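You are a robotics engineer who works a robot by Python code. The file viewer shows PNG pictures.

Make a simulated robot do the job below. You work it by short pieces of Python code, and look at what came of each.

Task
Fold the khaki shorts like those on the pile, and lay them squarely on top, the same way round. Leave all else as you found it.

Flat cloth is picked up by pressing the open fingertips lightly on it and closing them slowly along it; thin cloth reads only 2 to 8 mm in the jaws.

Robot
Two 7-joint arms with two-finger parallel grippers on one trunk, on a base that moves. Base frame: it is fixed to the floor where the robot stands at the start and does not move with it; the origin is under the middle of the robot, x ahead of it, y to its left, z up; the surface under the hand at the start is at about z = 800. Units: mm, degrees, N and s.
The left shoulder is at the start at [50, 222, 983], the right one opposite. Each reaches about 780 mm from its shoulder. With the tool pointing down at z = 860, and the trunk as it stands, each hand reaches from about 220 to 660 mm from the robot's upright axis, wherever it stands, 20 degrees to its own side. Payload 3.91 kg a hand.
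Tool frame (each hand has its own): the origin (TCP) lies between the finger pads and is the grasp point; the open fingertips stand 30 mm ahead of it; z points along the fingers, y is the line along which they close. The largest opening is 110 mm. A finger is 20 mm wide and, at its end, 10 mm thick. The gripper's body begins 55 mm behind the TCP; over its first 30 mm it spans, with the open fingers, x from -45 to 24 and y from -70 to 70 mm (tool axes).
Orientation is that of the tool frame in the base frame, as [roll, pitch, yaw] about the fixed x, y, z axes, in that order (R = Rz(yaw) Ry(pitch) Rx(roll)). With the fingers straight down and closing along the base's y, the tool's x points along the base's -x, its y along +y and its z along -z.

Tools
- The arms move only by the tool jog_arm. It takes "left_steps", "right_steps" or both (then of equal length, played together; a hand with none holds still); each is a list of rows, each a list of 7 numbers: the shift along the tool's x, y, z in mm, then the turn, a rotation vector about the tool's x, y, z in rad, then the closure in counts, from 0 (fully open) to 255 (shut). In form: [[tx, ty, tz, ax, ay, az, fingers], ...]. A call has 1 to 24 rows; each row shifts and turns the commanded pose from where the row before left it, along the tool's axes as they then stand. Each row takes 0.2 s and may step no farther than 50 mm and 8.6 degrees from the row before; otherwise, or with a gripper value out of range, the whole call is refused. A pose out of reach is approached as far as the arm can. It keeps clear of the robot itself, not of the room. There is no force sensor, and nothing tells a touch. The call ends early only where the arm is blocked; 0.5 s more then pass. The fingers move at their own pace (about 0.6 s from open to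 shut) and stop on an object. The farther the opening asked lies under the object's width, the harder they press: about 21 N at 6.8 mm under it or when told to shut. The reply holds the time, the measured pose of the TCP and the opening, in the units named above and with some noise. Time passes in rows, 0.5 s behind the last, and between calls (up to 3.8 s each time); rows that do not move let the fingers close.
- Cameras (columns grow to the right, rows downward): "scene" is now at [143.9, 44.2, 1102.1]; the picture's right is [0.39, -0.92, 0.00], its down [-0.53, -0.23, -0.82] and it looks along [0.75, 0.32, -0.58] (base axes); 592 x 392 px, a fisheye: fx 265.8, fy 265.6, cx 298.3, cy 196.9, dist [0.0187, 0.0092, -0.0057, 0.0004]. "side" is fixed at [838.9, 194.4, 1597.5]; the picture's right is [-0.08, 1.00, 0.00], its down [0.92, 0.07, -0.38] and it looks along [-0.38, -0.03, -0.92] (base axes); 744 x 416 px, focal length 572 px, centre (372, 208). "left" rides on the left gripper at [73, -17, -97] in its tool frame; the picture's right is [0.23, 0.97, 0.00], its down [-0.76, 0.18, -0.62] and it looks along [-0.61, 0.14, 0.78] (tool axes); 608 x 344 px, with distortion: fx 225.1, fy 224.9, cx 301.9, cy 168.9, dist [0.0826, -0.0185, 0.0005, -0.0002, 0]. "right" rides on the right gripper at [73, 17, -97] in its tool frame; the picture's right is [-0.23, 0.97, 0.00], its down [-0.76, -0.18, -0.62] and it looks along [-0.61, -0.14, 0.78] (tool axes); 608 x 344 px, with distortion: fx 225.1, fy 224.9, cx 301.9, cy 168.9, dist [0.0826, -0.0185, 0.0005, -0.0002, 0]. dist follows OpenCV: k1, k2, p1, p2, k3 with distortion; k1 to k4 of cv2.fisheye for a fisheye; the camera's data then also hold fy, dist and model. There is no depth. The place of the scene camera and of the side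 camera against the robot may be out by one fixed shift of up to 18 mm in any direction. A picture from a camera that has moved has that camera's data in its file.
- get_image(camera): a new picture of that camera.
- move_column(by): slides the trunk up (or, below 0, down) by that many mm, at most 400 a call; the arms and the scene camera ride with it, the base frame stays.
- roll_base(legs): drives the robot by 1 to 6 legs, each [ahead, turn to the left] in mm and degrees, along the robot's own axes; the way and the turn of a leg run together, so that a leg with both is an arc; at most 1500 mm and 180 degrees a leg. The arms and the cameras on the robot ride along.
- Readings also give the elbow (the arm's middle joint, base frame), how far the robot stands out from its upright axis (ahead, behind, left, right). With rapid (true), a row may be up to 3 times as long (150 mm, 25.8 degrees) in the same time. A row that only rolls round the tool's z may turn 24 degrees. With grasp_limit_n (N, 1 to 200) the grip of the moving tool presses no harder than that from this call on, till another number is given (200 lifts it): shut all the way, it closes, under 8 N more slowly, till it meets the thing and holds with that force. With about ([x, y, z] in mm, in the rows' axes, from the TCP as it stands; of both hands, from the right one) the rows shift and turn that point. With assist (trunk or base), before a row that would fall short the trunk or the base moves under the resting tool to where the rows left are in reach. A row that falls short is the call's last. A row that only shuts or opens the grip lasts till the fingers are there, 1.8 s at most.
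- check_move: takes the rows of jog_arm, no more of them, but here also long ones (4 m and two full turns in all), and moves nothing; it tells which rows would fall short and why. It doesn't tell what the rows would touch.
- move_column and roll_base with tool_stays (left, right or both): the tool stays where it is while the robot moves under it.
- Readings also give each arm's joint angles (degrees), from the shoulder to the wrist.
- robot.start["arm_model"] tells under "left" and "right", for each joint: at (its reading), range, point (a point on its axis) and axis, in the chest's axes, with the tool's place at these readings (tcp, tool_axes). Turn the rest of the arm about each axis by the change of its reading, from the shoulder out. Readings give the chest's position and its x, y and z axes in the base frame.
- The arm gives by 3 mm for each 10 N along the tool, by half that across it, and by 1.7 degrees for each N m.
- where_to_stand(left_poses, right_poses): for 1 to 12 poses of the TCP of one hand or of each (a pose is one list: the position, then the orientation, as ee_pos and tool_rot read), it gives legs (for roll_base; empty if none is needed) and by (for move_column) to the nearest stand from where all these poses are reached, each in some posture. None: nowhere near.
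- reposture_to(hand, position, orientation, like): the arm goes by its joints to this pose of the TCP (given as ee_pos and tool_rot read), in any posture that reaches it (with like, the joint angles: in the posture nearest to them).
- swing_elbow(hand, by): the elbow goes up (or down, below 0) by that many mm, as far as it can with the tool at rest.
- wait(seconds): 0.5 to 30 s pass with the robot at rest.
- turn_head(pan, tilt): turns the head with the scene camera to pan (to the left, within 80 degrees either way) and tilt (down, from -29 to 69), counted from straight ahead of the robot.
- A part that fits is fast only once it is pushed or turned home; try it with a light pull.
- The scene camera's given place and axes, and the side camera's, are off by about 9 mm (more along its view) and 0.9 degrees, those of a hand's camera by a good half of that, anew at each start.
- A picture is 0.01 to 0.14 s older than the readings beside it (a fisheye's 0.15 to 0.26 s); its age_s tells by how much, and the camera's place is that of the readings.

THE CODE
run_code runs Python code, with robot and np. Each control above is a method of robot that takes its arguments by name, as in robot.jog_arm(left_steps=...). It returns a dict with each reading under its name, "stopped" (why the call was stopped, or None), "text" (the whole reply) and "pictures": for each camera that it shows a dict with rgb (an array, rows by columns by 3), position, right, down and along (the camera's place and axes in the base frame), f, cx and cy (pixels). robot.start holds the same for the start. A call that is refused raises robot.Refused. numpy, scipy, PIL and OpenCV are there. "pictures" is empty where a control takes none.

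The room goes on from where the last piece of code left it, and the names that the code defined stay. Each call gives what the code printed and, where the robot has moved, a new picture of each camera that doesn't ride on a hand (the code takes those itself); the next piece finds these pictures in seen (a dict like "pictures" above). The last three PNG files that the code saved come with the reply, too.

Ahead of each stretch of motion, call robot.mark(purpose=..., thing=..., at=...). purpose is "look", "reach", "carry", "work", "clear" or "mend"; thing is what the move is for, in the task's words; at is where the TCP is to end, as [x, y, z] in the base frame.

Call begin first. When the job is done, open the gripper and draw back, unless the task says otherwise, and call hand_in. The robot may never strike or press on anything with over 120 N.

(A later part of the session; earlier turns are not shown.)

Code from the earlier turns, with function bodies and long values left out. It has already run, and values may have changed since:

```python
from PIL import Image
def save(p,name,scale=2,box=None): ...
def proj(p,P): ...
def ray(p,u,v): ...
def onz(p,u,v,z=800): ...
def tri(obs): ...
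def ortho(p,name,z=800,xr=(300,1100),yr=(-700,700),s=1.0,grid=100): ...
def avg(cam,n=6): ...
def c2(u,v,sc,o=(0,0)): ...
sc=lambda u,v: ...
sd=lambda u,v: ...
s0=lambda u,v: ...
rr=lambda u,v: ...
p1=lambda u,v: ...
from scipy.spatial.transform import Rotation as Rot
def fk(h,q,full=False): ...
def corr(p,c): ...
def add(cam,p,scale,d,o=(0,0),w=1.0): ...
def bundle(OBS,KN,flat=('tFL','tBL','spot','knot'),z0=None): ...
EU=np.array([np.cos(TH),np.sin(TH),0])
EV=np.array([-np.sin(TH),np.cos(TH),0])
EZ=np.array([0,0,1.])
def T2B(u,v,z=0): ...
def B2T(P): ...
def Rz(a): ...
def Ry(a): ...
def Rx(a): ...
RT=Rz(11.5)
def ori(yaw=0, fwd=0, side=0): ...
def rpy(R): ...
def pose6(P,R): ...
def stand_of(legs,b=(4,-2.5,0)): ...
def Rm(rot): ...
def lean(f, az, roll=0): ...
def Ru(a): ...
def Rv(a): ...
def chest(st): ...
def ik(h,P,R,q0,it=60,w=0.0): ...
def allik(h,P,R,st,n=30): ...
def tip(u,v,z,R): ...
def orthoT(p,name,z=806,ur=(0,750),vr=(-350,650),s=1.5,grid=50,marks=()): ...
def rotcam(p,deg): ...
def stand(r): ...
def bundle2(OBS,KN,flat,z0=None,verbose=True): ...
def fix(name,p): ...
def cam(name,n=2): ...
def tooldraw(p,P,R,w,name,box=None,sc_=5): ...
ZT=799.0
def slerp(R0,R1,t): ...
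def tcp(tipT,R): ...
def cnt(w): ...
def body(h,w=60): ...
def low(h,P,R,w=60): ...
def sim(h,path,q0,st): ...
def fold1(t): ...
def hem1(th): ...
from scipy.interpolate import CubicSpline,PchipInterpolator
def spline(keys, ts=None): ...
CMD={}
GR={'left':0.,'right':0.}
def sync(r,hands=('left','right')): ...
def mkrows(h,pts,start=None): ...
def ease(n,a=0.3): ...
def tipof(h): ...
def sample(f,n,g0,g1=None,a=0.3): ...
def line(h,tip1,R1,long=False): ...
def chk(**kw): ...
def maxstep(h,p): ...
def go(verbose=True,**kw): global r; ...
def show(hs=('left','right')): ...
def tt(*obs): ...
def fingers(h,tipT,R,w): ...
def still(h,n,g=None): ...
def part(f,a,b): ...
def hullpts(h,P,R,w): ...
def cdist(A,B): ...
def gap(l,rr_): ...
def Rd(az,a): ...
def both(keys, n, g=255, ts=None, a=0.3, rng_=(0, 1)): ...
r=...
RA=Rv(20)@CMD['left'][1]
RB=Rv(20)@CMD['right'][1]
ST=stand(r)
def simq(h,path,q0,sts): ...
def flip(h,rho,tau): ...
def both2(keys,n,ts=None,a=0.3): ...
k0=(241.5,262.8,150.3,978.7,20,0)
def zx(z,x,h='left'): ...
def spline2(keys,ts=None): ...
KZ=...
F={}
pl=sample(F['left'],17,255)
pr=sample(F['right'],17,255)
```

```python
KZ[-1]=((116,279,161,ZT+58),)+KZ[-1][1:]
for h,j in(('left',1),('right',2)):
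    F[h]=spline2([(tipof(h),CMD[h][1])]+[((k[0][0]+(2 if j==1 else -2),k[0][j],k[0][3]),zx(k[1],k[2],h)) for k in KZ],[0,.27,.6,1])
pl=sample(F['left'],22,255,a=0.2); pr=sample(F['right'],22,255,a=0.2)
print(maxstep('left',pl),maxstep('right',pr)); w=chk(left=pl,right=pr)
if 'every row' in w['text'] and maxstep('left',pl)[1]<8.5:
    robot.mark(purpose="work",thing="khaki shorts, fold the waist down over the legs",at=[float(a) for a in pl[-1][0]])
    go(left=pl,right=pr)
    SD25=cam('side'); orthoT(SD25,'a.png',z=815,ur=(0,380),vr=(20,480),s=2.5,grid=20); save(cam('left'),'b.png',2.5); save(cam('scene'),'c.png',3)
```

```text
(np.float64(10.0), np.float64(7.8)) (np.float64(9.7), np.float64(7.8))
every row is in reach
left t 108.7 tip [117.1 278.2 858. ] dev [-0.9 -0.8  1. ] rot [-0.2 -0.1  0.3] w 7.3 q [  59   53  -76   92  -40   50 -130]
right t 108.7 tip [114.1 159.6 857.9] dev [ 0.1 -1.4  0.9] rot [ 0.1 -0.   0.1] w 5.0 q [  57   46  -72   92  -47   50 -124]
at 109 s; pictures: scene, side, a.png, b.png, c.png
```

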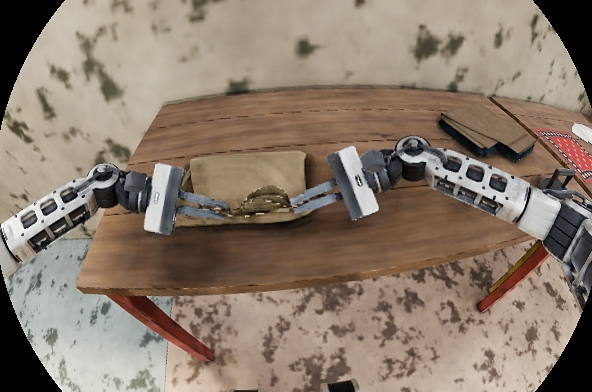

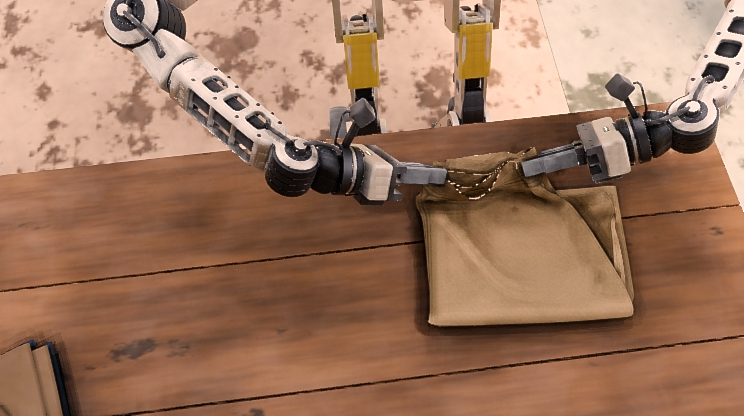

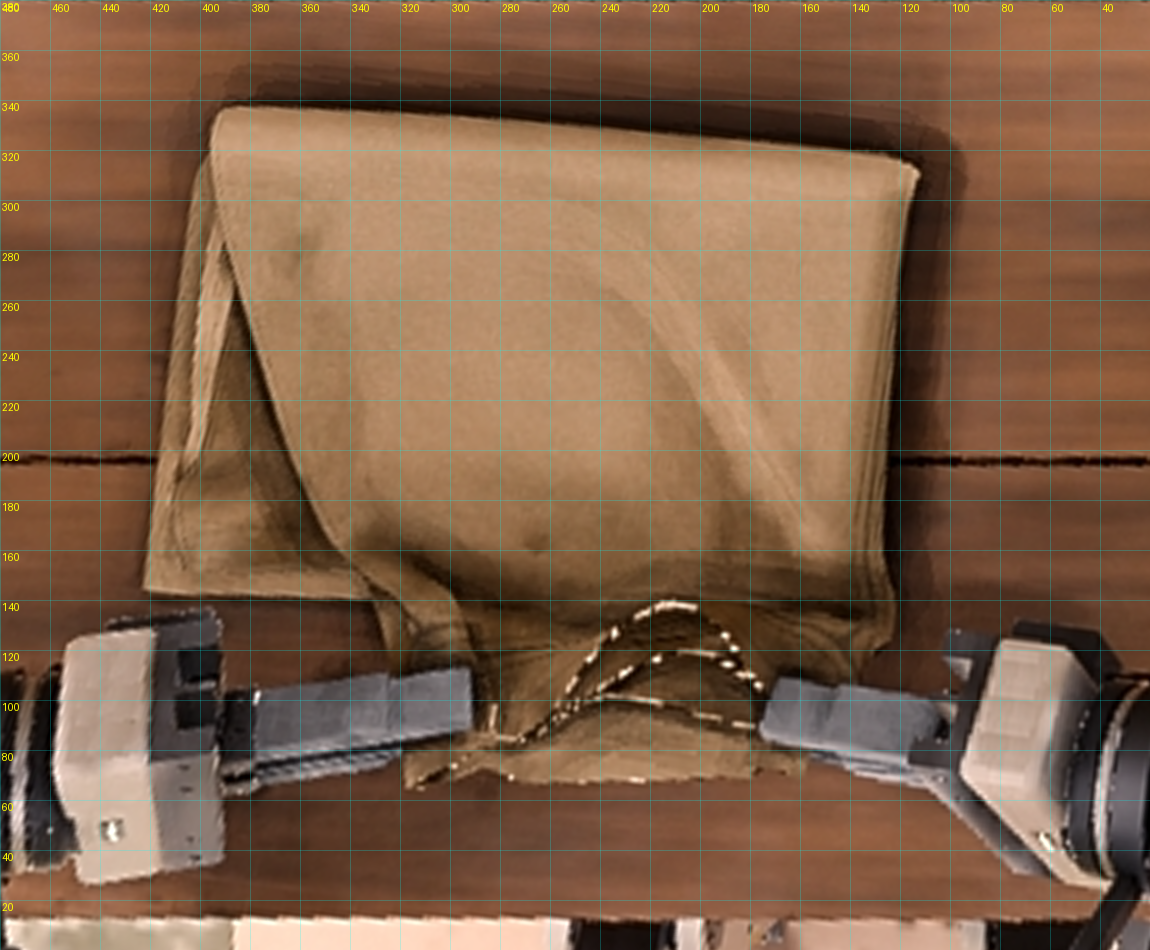

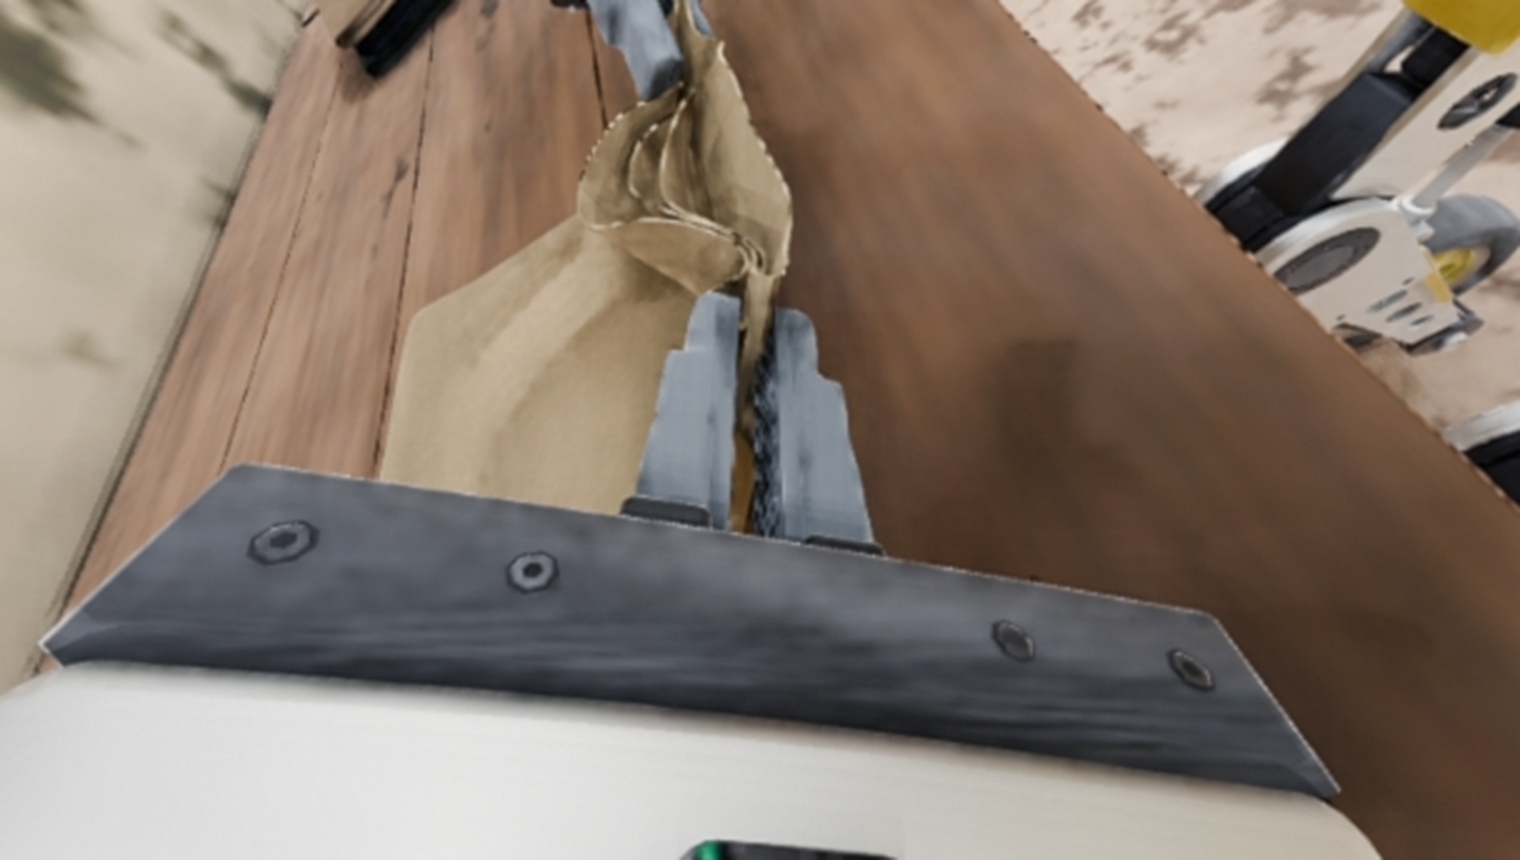

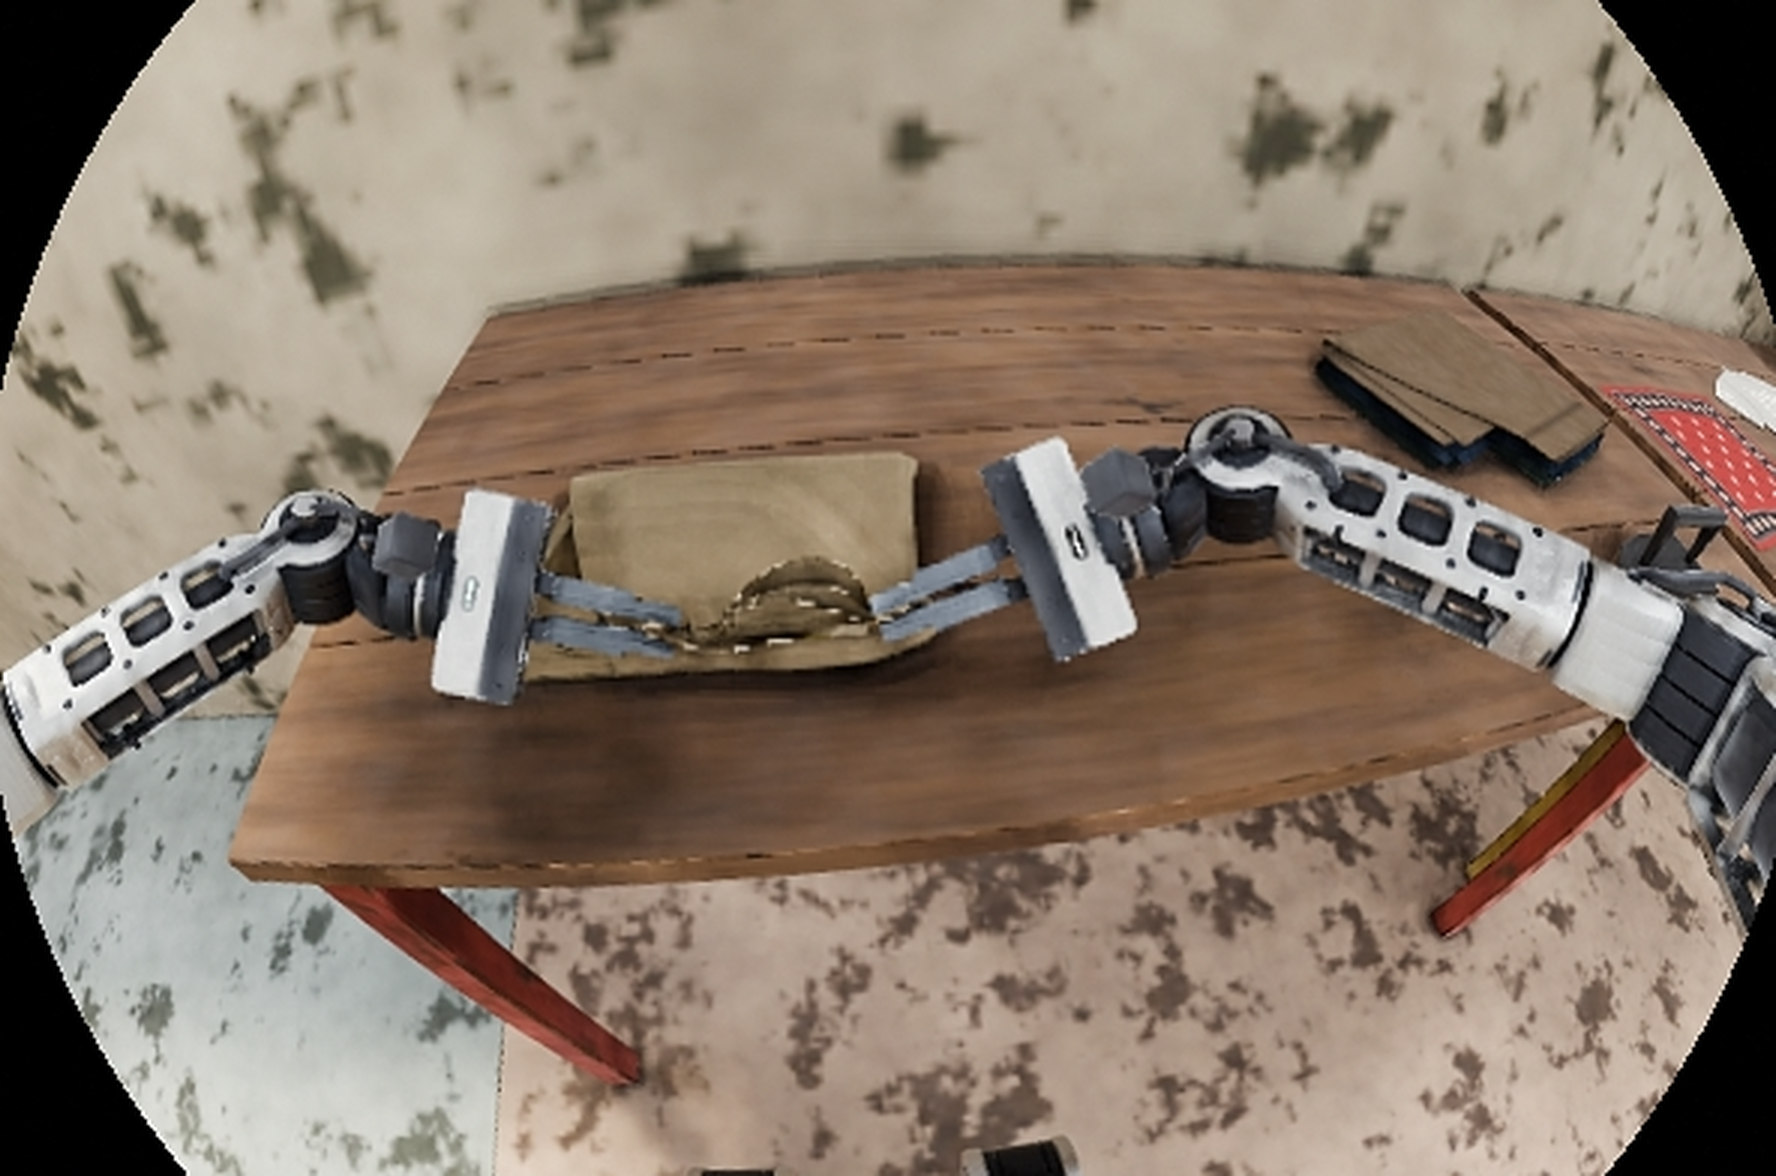

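```python
out={}
for h,sg,du in(('left',1,16),('right',-1,9)):
    p0=tipof(h); R0=CMD[h][1]; R1=zx((-0.02,-0.91,-0.41),(-0.84,-0.2,0.5),h); R2=zx((0,-0.80,-0.60),(-0.6,-0.5,0.65),h)
    K=[((-du*.4,0,-5),slerp(R0,R1,.45),255),((-du*.8,sg*1,-10),slerp(R0,R1,.85),255),((-du,sg*2,-13),R1,255),((-du-2,sg*4,-14),R1,cnt(16)),((-du-5,sg*12,-14),R1,cnt(24)),((-du-8,sg*26,-14),R1,cnt(28)),((-du-10,sg*44,-13),R1,cnt(28)),((-du-10,sg*66,-9),R1,cnt(32)),((-du-6,sg*90,4),slerp(R1,R2,.2),cnt(40)),((-du+6,sg*106,26),slerp(R1,R2,.5),cnt(50)),((-du+22,sg*110,50),slerp(R1,R2,.8),cnt(60)),((-du+32,sg*108,62),R2,cnt(66))]
    out[h]=[(tcp(p0+np.array(d),R),R,g) for d,R,g in K]
    print(maxstep(h,out[h]),[round(low(h,a,b,110*(1-g/255))-ZT) for a,b,g in out[h]])
w=chk(**out)
if 'every row' in w['text']:
    robot.mark(purpose="clear",thing="khaki shorts, waistband",at=[float(a) for a in out['left'][-1][0]])
    go(**out)
    SD26=cam('side'); orthoT(SD26,'a.png',z=815,ur=(0,380),vr=(20,480),s=2.5,grid=20); save(cam('left'),'b.png',2.5); save(cam('scene'),'c.png',3)
```

```text
(np.float64(30.4), np.float64(7.4)) [27, 22, 19, 18, 18, 18, 19, 23, 42, 73, 107, 125]
(np.float64(30.4), np.float64(7.4)) [27, 22, 19, 18, 18, 18, 19, 23, 42, 73, 107, 125]
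every row is in reach
left t 111.6 tip [132.1 389.4 922.1] dev [-1.9  2.4  3.1] rot [0.5 0.1 0.2] w 66.3 q [  76   64  -77   91  -47   68 -108]
right t 111.6 tip [137.6  52.6 925. ] dev [ 0.6 -0.4  6. ] rot [-0.2  0.3 -0. ] w 66.4 q [  73   56  -72   90  -52   68 -103]
at 112 s; pictures: scene, side, a.png, b.png, c.png
```

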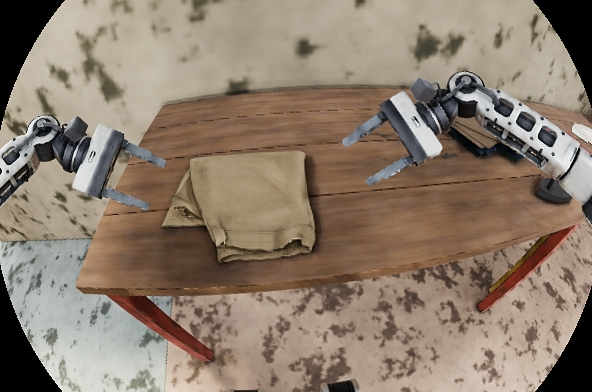

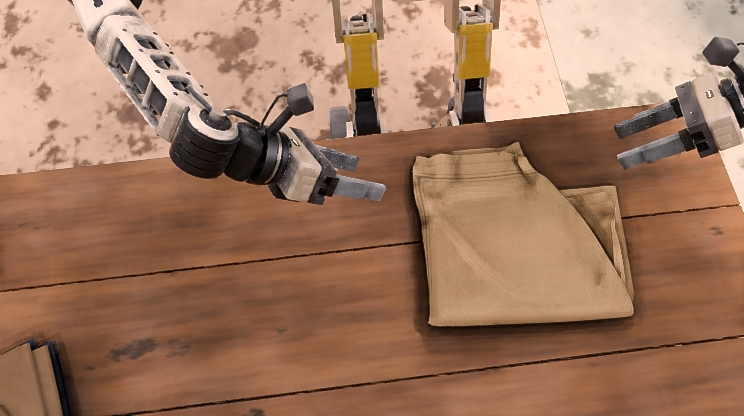

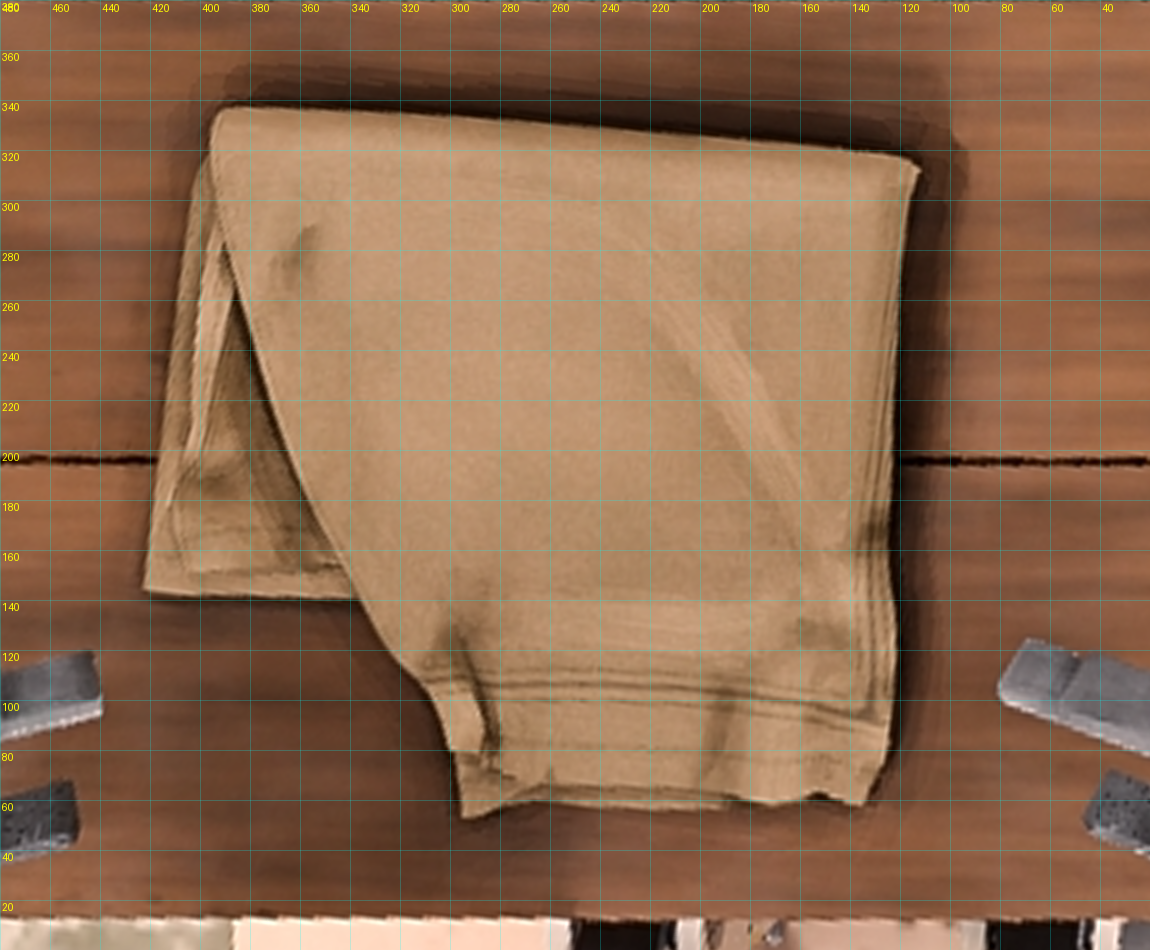

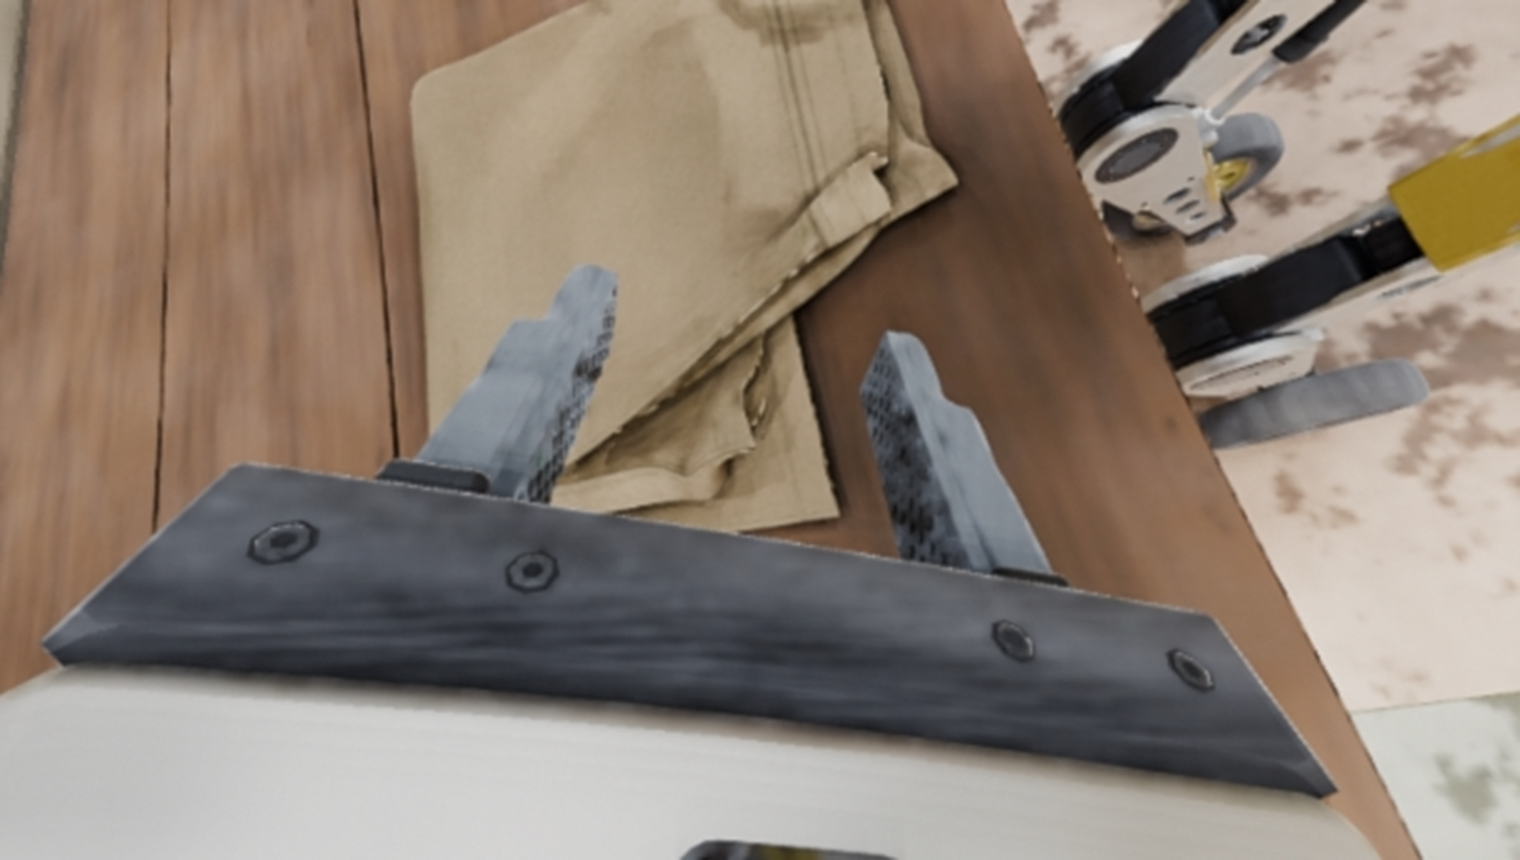

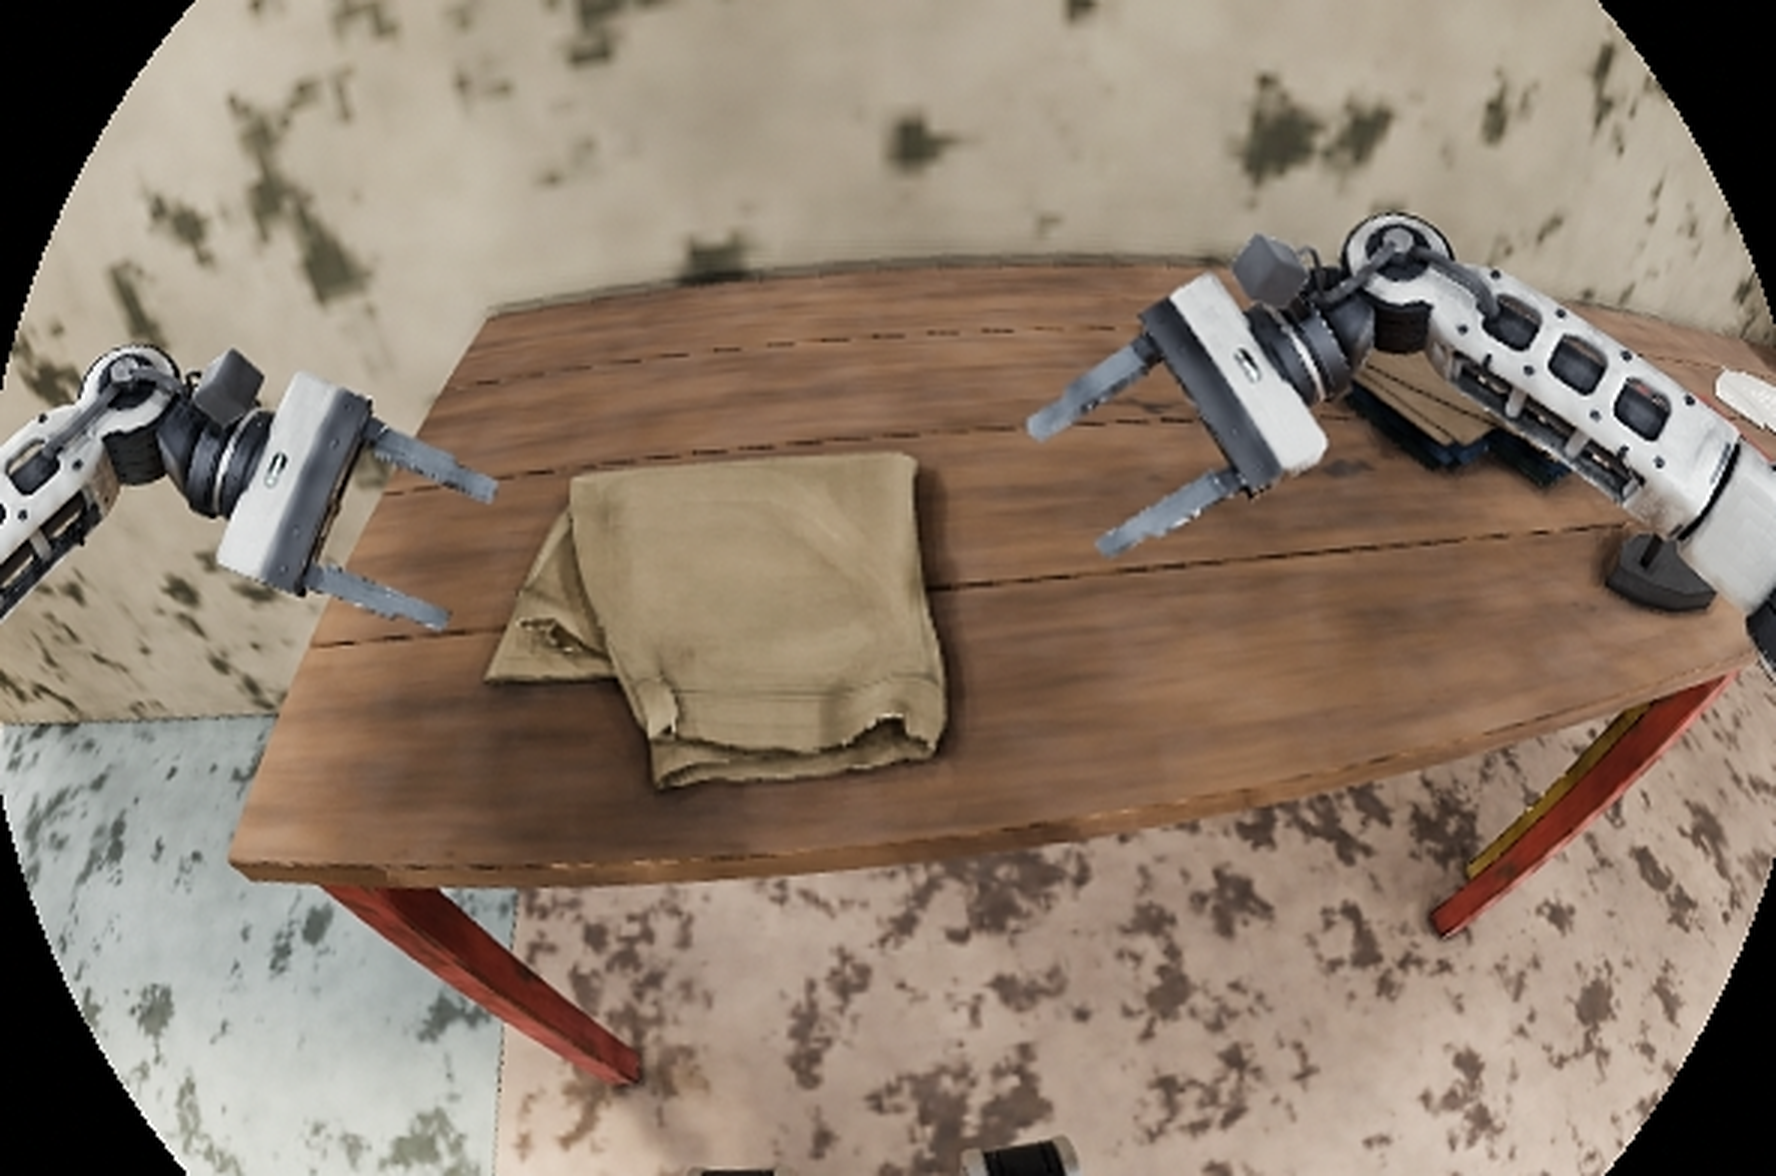

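```python
sync(r)
AZ=-4
def pinch_pose(h,c,w,f=20,az=AZ,thick=9.5,cap=22):
    # c: place (table frame) of the inner fingertip's lowest edge
    tau=min(cap,np.degrees(np.arcsin(thick/(w+10)))); sg=1 if h=='left' else -1
    R=Rd(az,-sg*tau)@lean(f,az,180)
    return T2B(*c)-R@[-10,sg*w/2,30],R
CL=np.array([309,347,805.]); CR=np.array([295,165,805.])
out={}
for h,cc,w_ in(('left',CL,70),('right',CR,60)):
    P,R=pinch_pose(h,cc+[-5,0,62],w_); tp=B2T(P+30*R[:,2]); p0=tipof(h)
    f=spline2([(p0,CMD[h][1]),((p0+tp)/2+[0,0,28],slerp(CMD[h][1],R,0.55)),(tp,R)])
    out[h]=sample(f,21,GR[h],cnt(w_),a=0.15); print(h,tp,maxstep(h,out[h]),min(low(h,a,b,70) for a,b,g in out[h])-ZT)
print([gap(a,b) for a,b in zip(out['left'][::2],out['right'][::2])])
ex={h:out[h]+[pinch_pose(h,cc,w_)+(0,),pinch_pose(h,cc,12)+(255,)] for h,cc,w_ in(('left',CL,70),('right',CR,60))}
print(gap(ex['left'][-1],ex['right'][-1]))
w=chk(**ex)
for h in out:
    o=simq(h,[a[:2] for a in out[h]],r[h+'_joint angles'],[stand(r)]*24); print([x[0].round().tolist() for x in o[::5]])
if 'every row' in w['text'] and max(maxstep(h,out[h])[1] for h in out)<8.5:
    robot.mark(purpose="reach",thing="folded khaki shorts, both ends of the fold",at=[float(a) for a in out['left'][-1][0]])
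    go(**out)
    L27=cam('left'); R27=cam('right'); save(L27,'a.png',2.5); save(R27,'b.png',2.5)
```

```text
left [315.8 381.4 866.2] (np.float64(12.7), np.float64(7.7)) 127.97474736493677
right [297.3 134.2 866.3] (np.float64(13.0), np.float64(8.2)) 127.54007436384472
[np.float64(386.0), np.float64(370.0), np.float64(347.0), np.float64(314.0), np.float64(290.0), np.float64(257.0), np.float64(220.0), np.float64(188.0), np.float64(163.0), np.float64(145.0), np.float64(135.0)]
127.0
every row is in reach
[[76.0, 64.0, -78.0, 92.0, -47.0, 67.0, -106.0], [83.0, 64.0, -84.0, 96.0, -60.0, 53.0, -66.0], [92.0, 56.0, -93.0, 94.0, -79.0, 50.0, -17.0], [95.0, 43.0, -99.0, 81.0, -88.0, 55.0, 17.0], [93.0, 29.0, -102.0, 61.0, -87.0, 62.0, 31.0]]
[[73.0, 56.0, -72.0, 91.0, -53.0, 66.0, -100.0], [81.0, 56.0, -81.0, 99.0, -68.0, 49.0, -53.0], [91.0, 46.0, -92.0, 98.0, -93.0, 48.0, 5.0], [93.0, 30.0, -96.0, 83.0, -100.0, 58.0, 40.0], [91.0, 14.0, -97.0, 61.0, -97.0, 66.0, 53.0]]
left t 116.3 tip [317.8 379.7 864.3] dev [ 2.  -1.7 -1.9] rot [-0.1 -0.1 -0. ] w 69.3 q [  92   28 -100   60  -88   62   31]
right t 116.3 tip [296.2 133.2 863.2] dev [-1.  -1.1 -3.1] rot [ 0.1 -0.3 -0.1] w 60.3 q [ 91  15 -97  62 -97  66  54]
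at 116 s; pictures: scene, side, a.png, b.png
```

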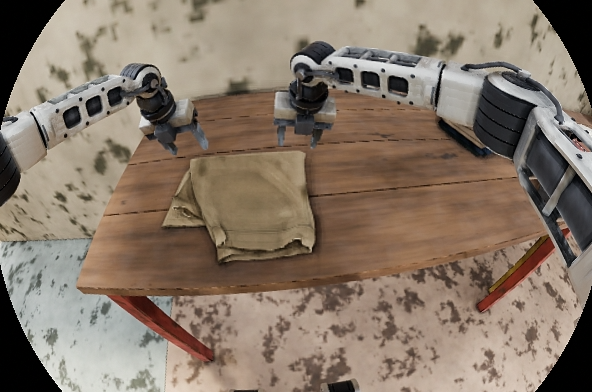

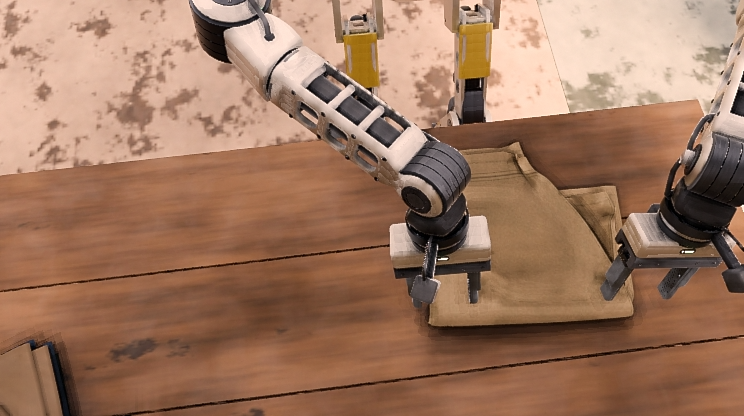

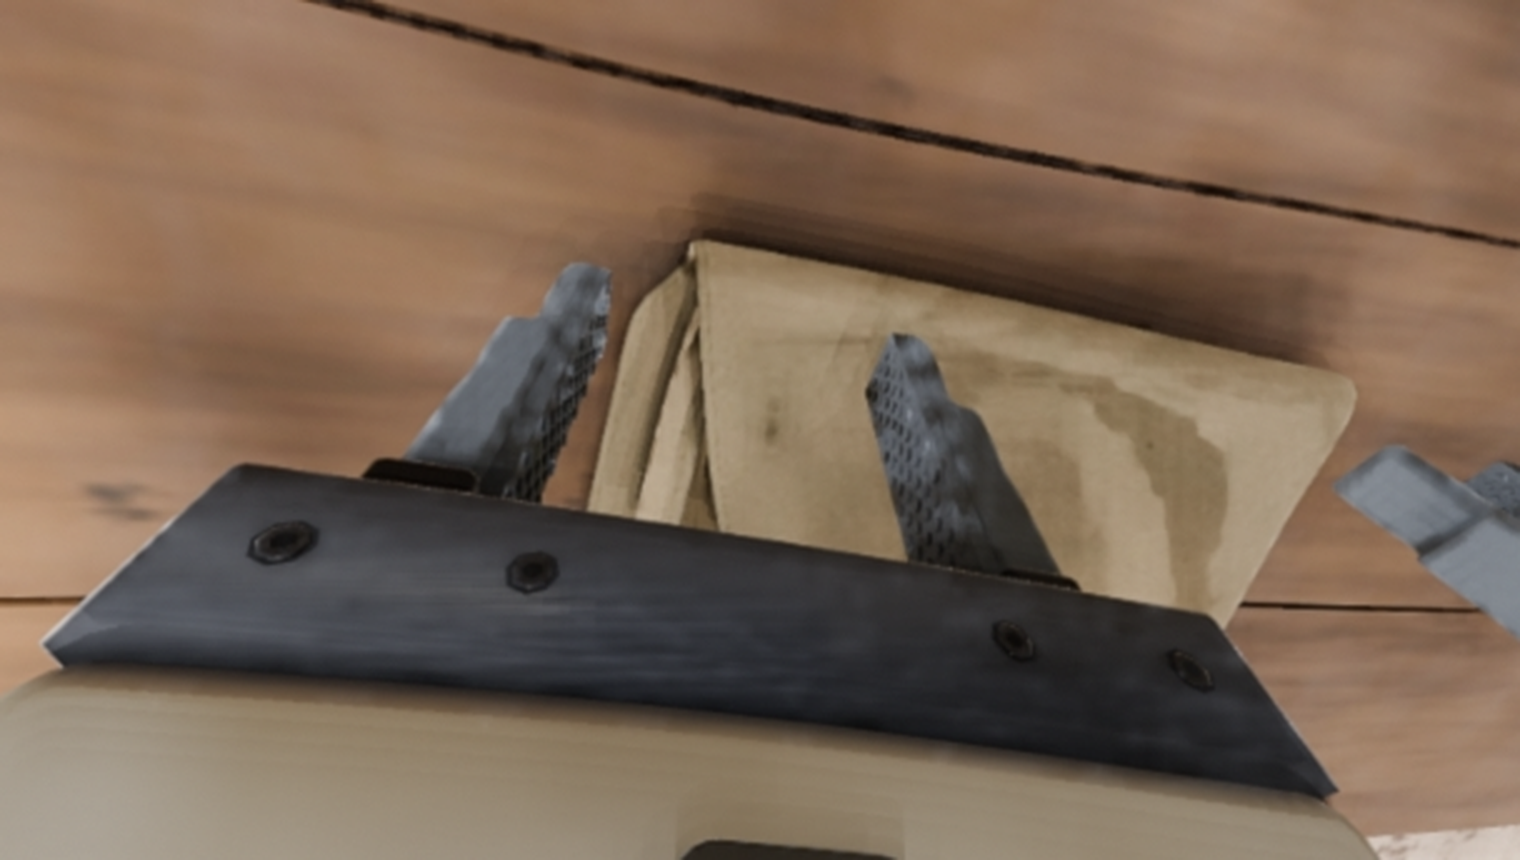

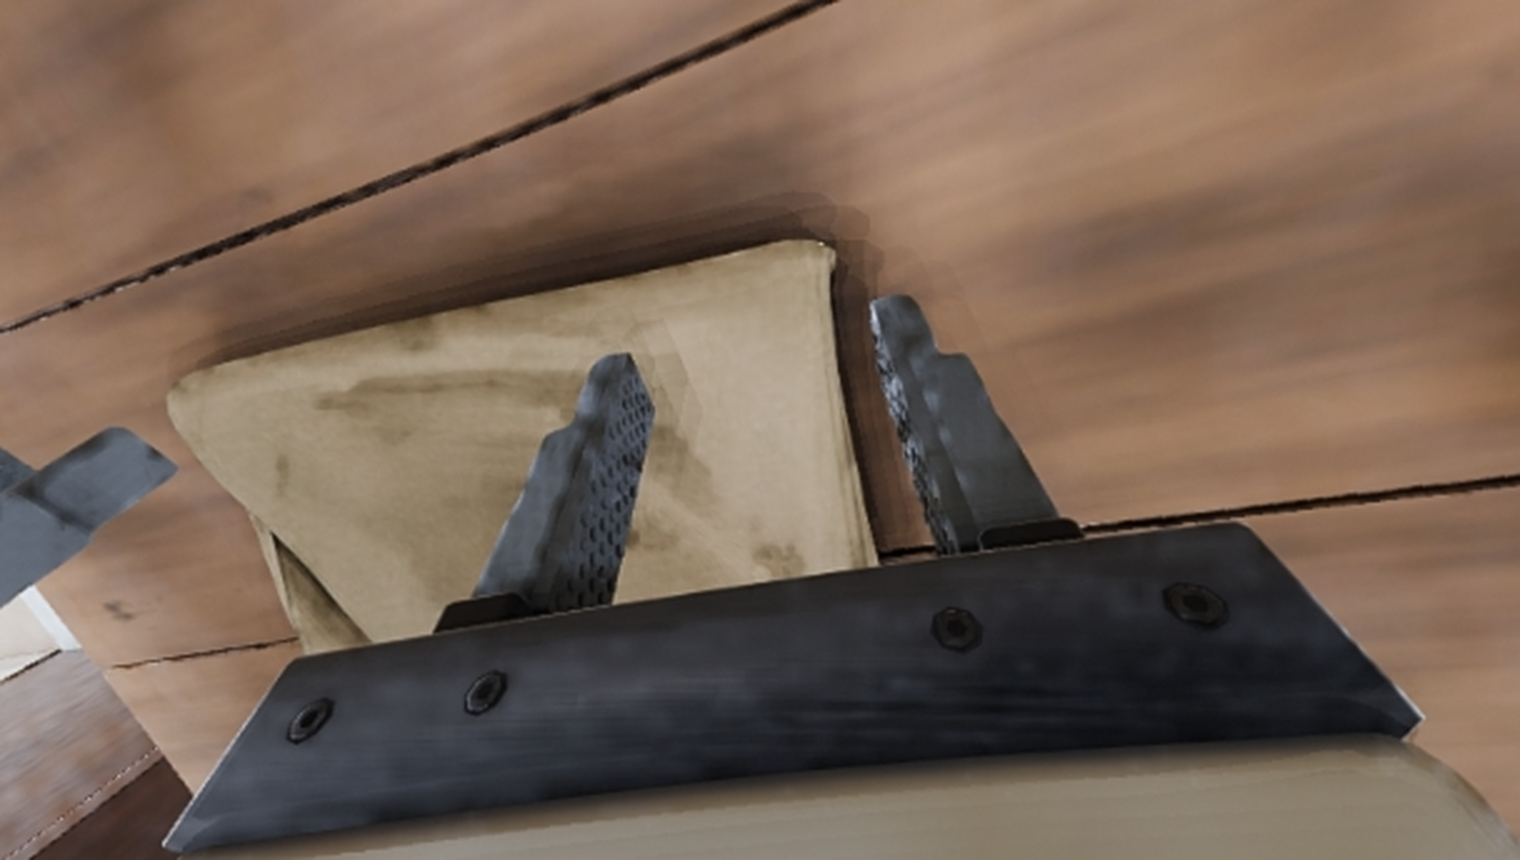

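```python
CMD['left']=(CMD['left'][0]+1.5*EU-1.8*EV-2.3*EZ,CMD['left'][1]); CMD['right']=(CMD['right'][0]-0.8*EU-0.5*EV-4*EZ,CMD['right'][1])
print('L corner',tt((L27,697,243,2.5),(R27,170,392,2.5))); print('R corner',tt((L27,1354,388,2.5),(R27,832,252,2.5)))
print('dot',tt((L27,771,430,2.5),(R27,282,470,2.5)))
def fmarks(h,cc,w_):
    P,R=pinch_pose(h,cc,w_); return fingers(h,B2T(P+30*R[:,2]),R,w_)
orthoT(L27,'a.png',z=808,ur=(230,370),vr=(270,470),s=5,grid=20,marks=fmarks('left',CL,70))
orthoT(R27,'b.png',z=812,ur=(230,370),vr=(50,250),s=5,grid=20,marks=fmarks('right',CR,60))
```

```text
L corner (array([334.7, 389.5, 823.9]), array([1.3, 1.3]))
R corner (array([314.3, 111.8, 819.9]), array([0.2, 0.2]))
dot (array([285.2, 357.3, 827.6]), array([6.2, 6.2]))
at 116 s; pictures: a.png, b.png
```

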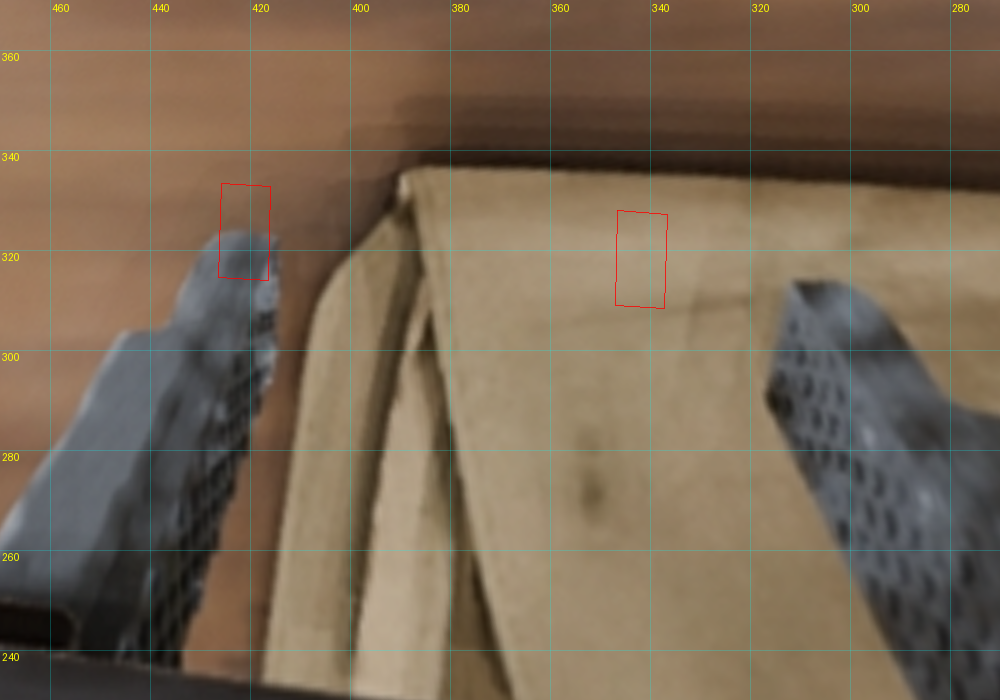

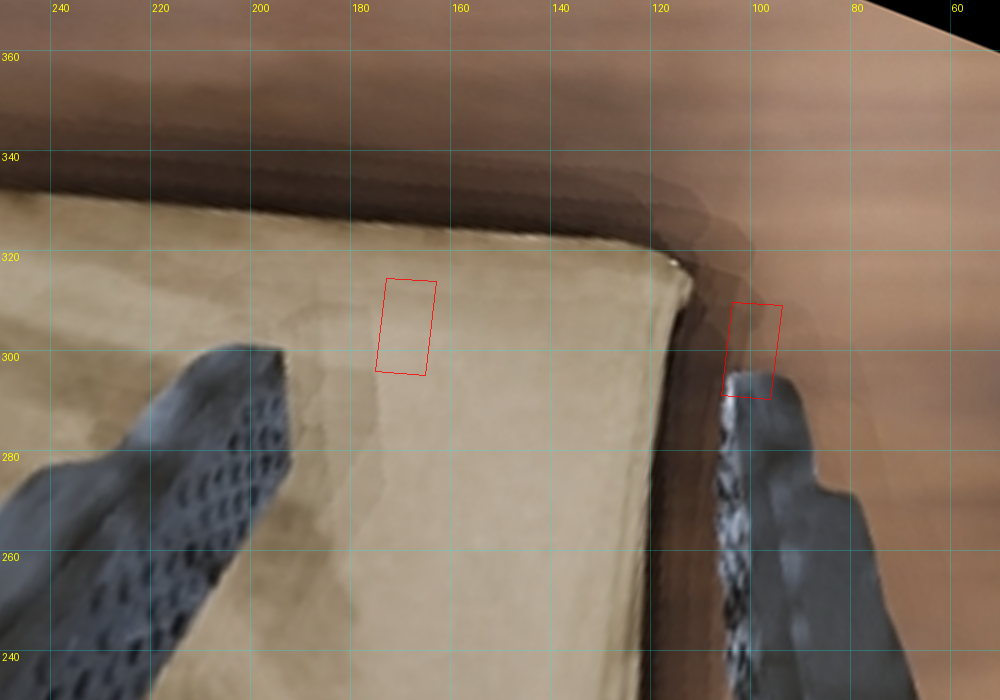

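```python
show()
```

```text
left t 116.3 tip [317.8 379.7 864.3] dev [0.5 0.1 0.4] rot [-0.1 -0.1 -0. ] w 69.3 q [  92   28 -100   60  -88   62   31]
right t 116.3 tip [296.2 133.2 863.2] dev [-0.2 -0.6  0.9] rot [ 0.1 -0.3 -0.1] w 60.3 q [ 91  15 -97  62 -97  66  54]
at 116 s; pictures: none, as the robot has not moved
```

```python
pl=cam('left'); pr=cam('right'); ps=cam('side')
CL=[308,346,805]; CR=[294,165,805]
ml=fmarks('left',CL,70); mr=fmarks('right',CR,60)
a=orthoT(pl,None,z=808,ur=(150,420),vr=(250,500),s=2.5,marks=ml)
b=orthoT(pr,None,z=808,ur=(150,420),vr=(20,270),s=2.5,marks=mr)
I=Image.new('RGB',(a.width+b.width,a.height)); I.paste(a,(0,0)); I.paste(b,(a.width,0)); I.save('o.png')
I=Image.new('RGB',(1216,688*2)); 
I.paste(Image.fromarray(pl['rgb']).resize((1216,688),Image.LANCZOS),(0,0)); I.paste(Image.fromarray(pr['rgb']).resize((1216,688),Image.LANCZOS),(0,688)); I.save('h.png')
save(ps,'s.png',2)
```

```text
at 116 s; pictures: o.png, h.png, s.png
```

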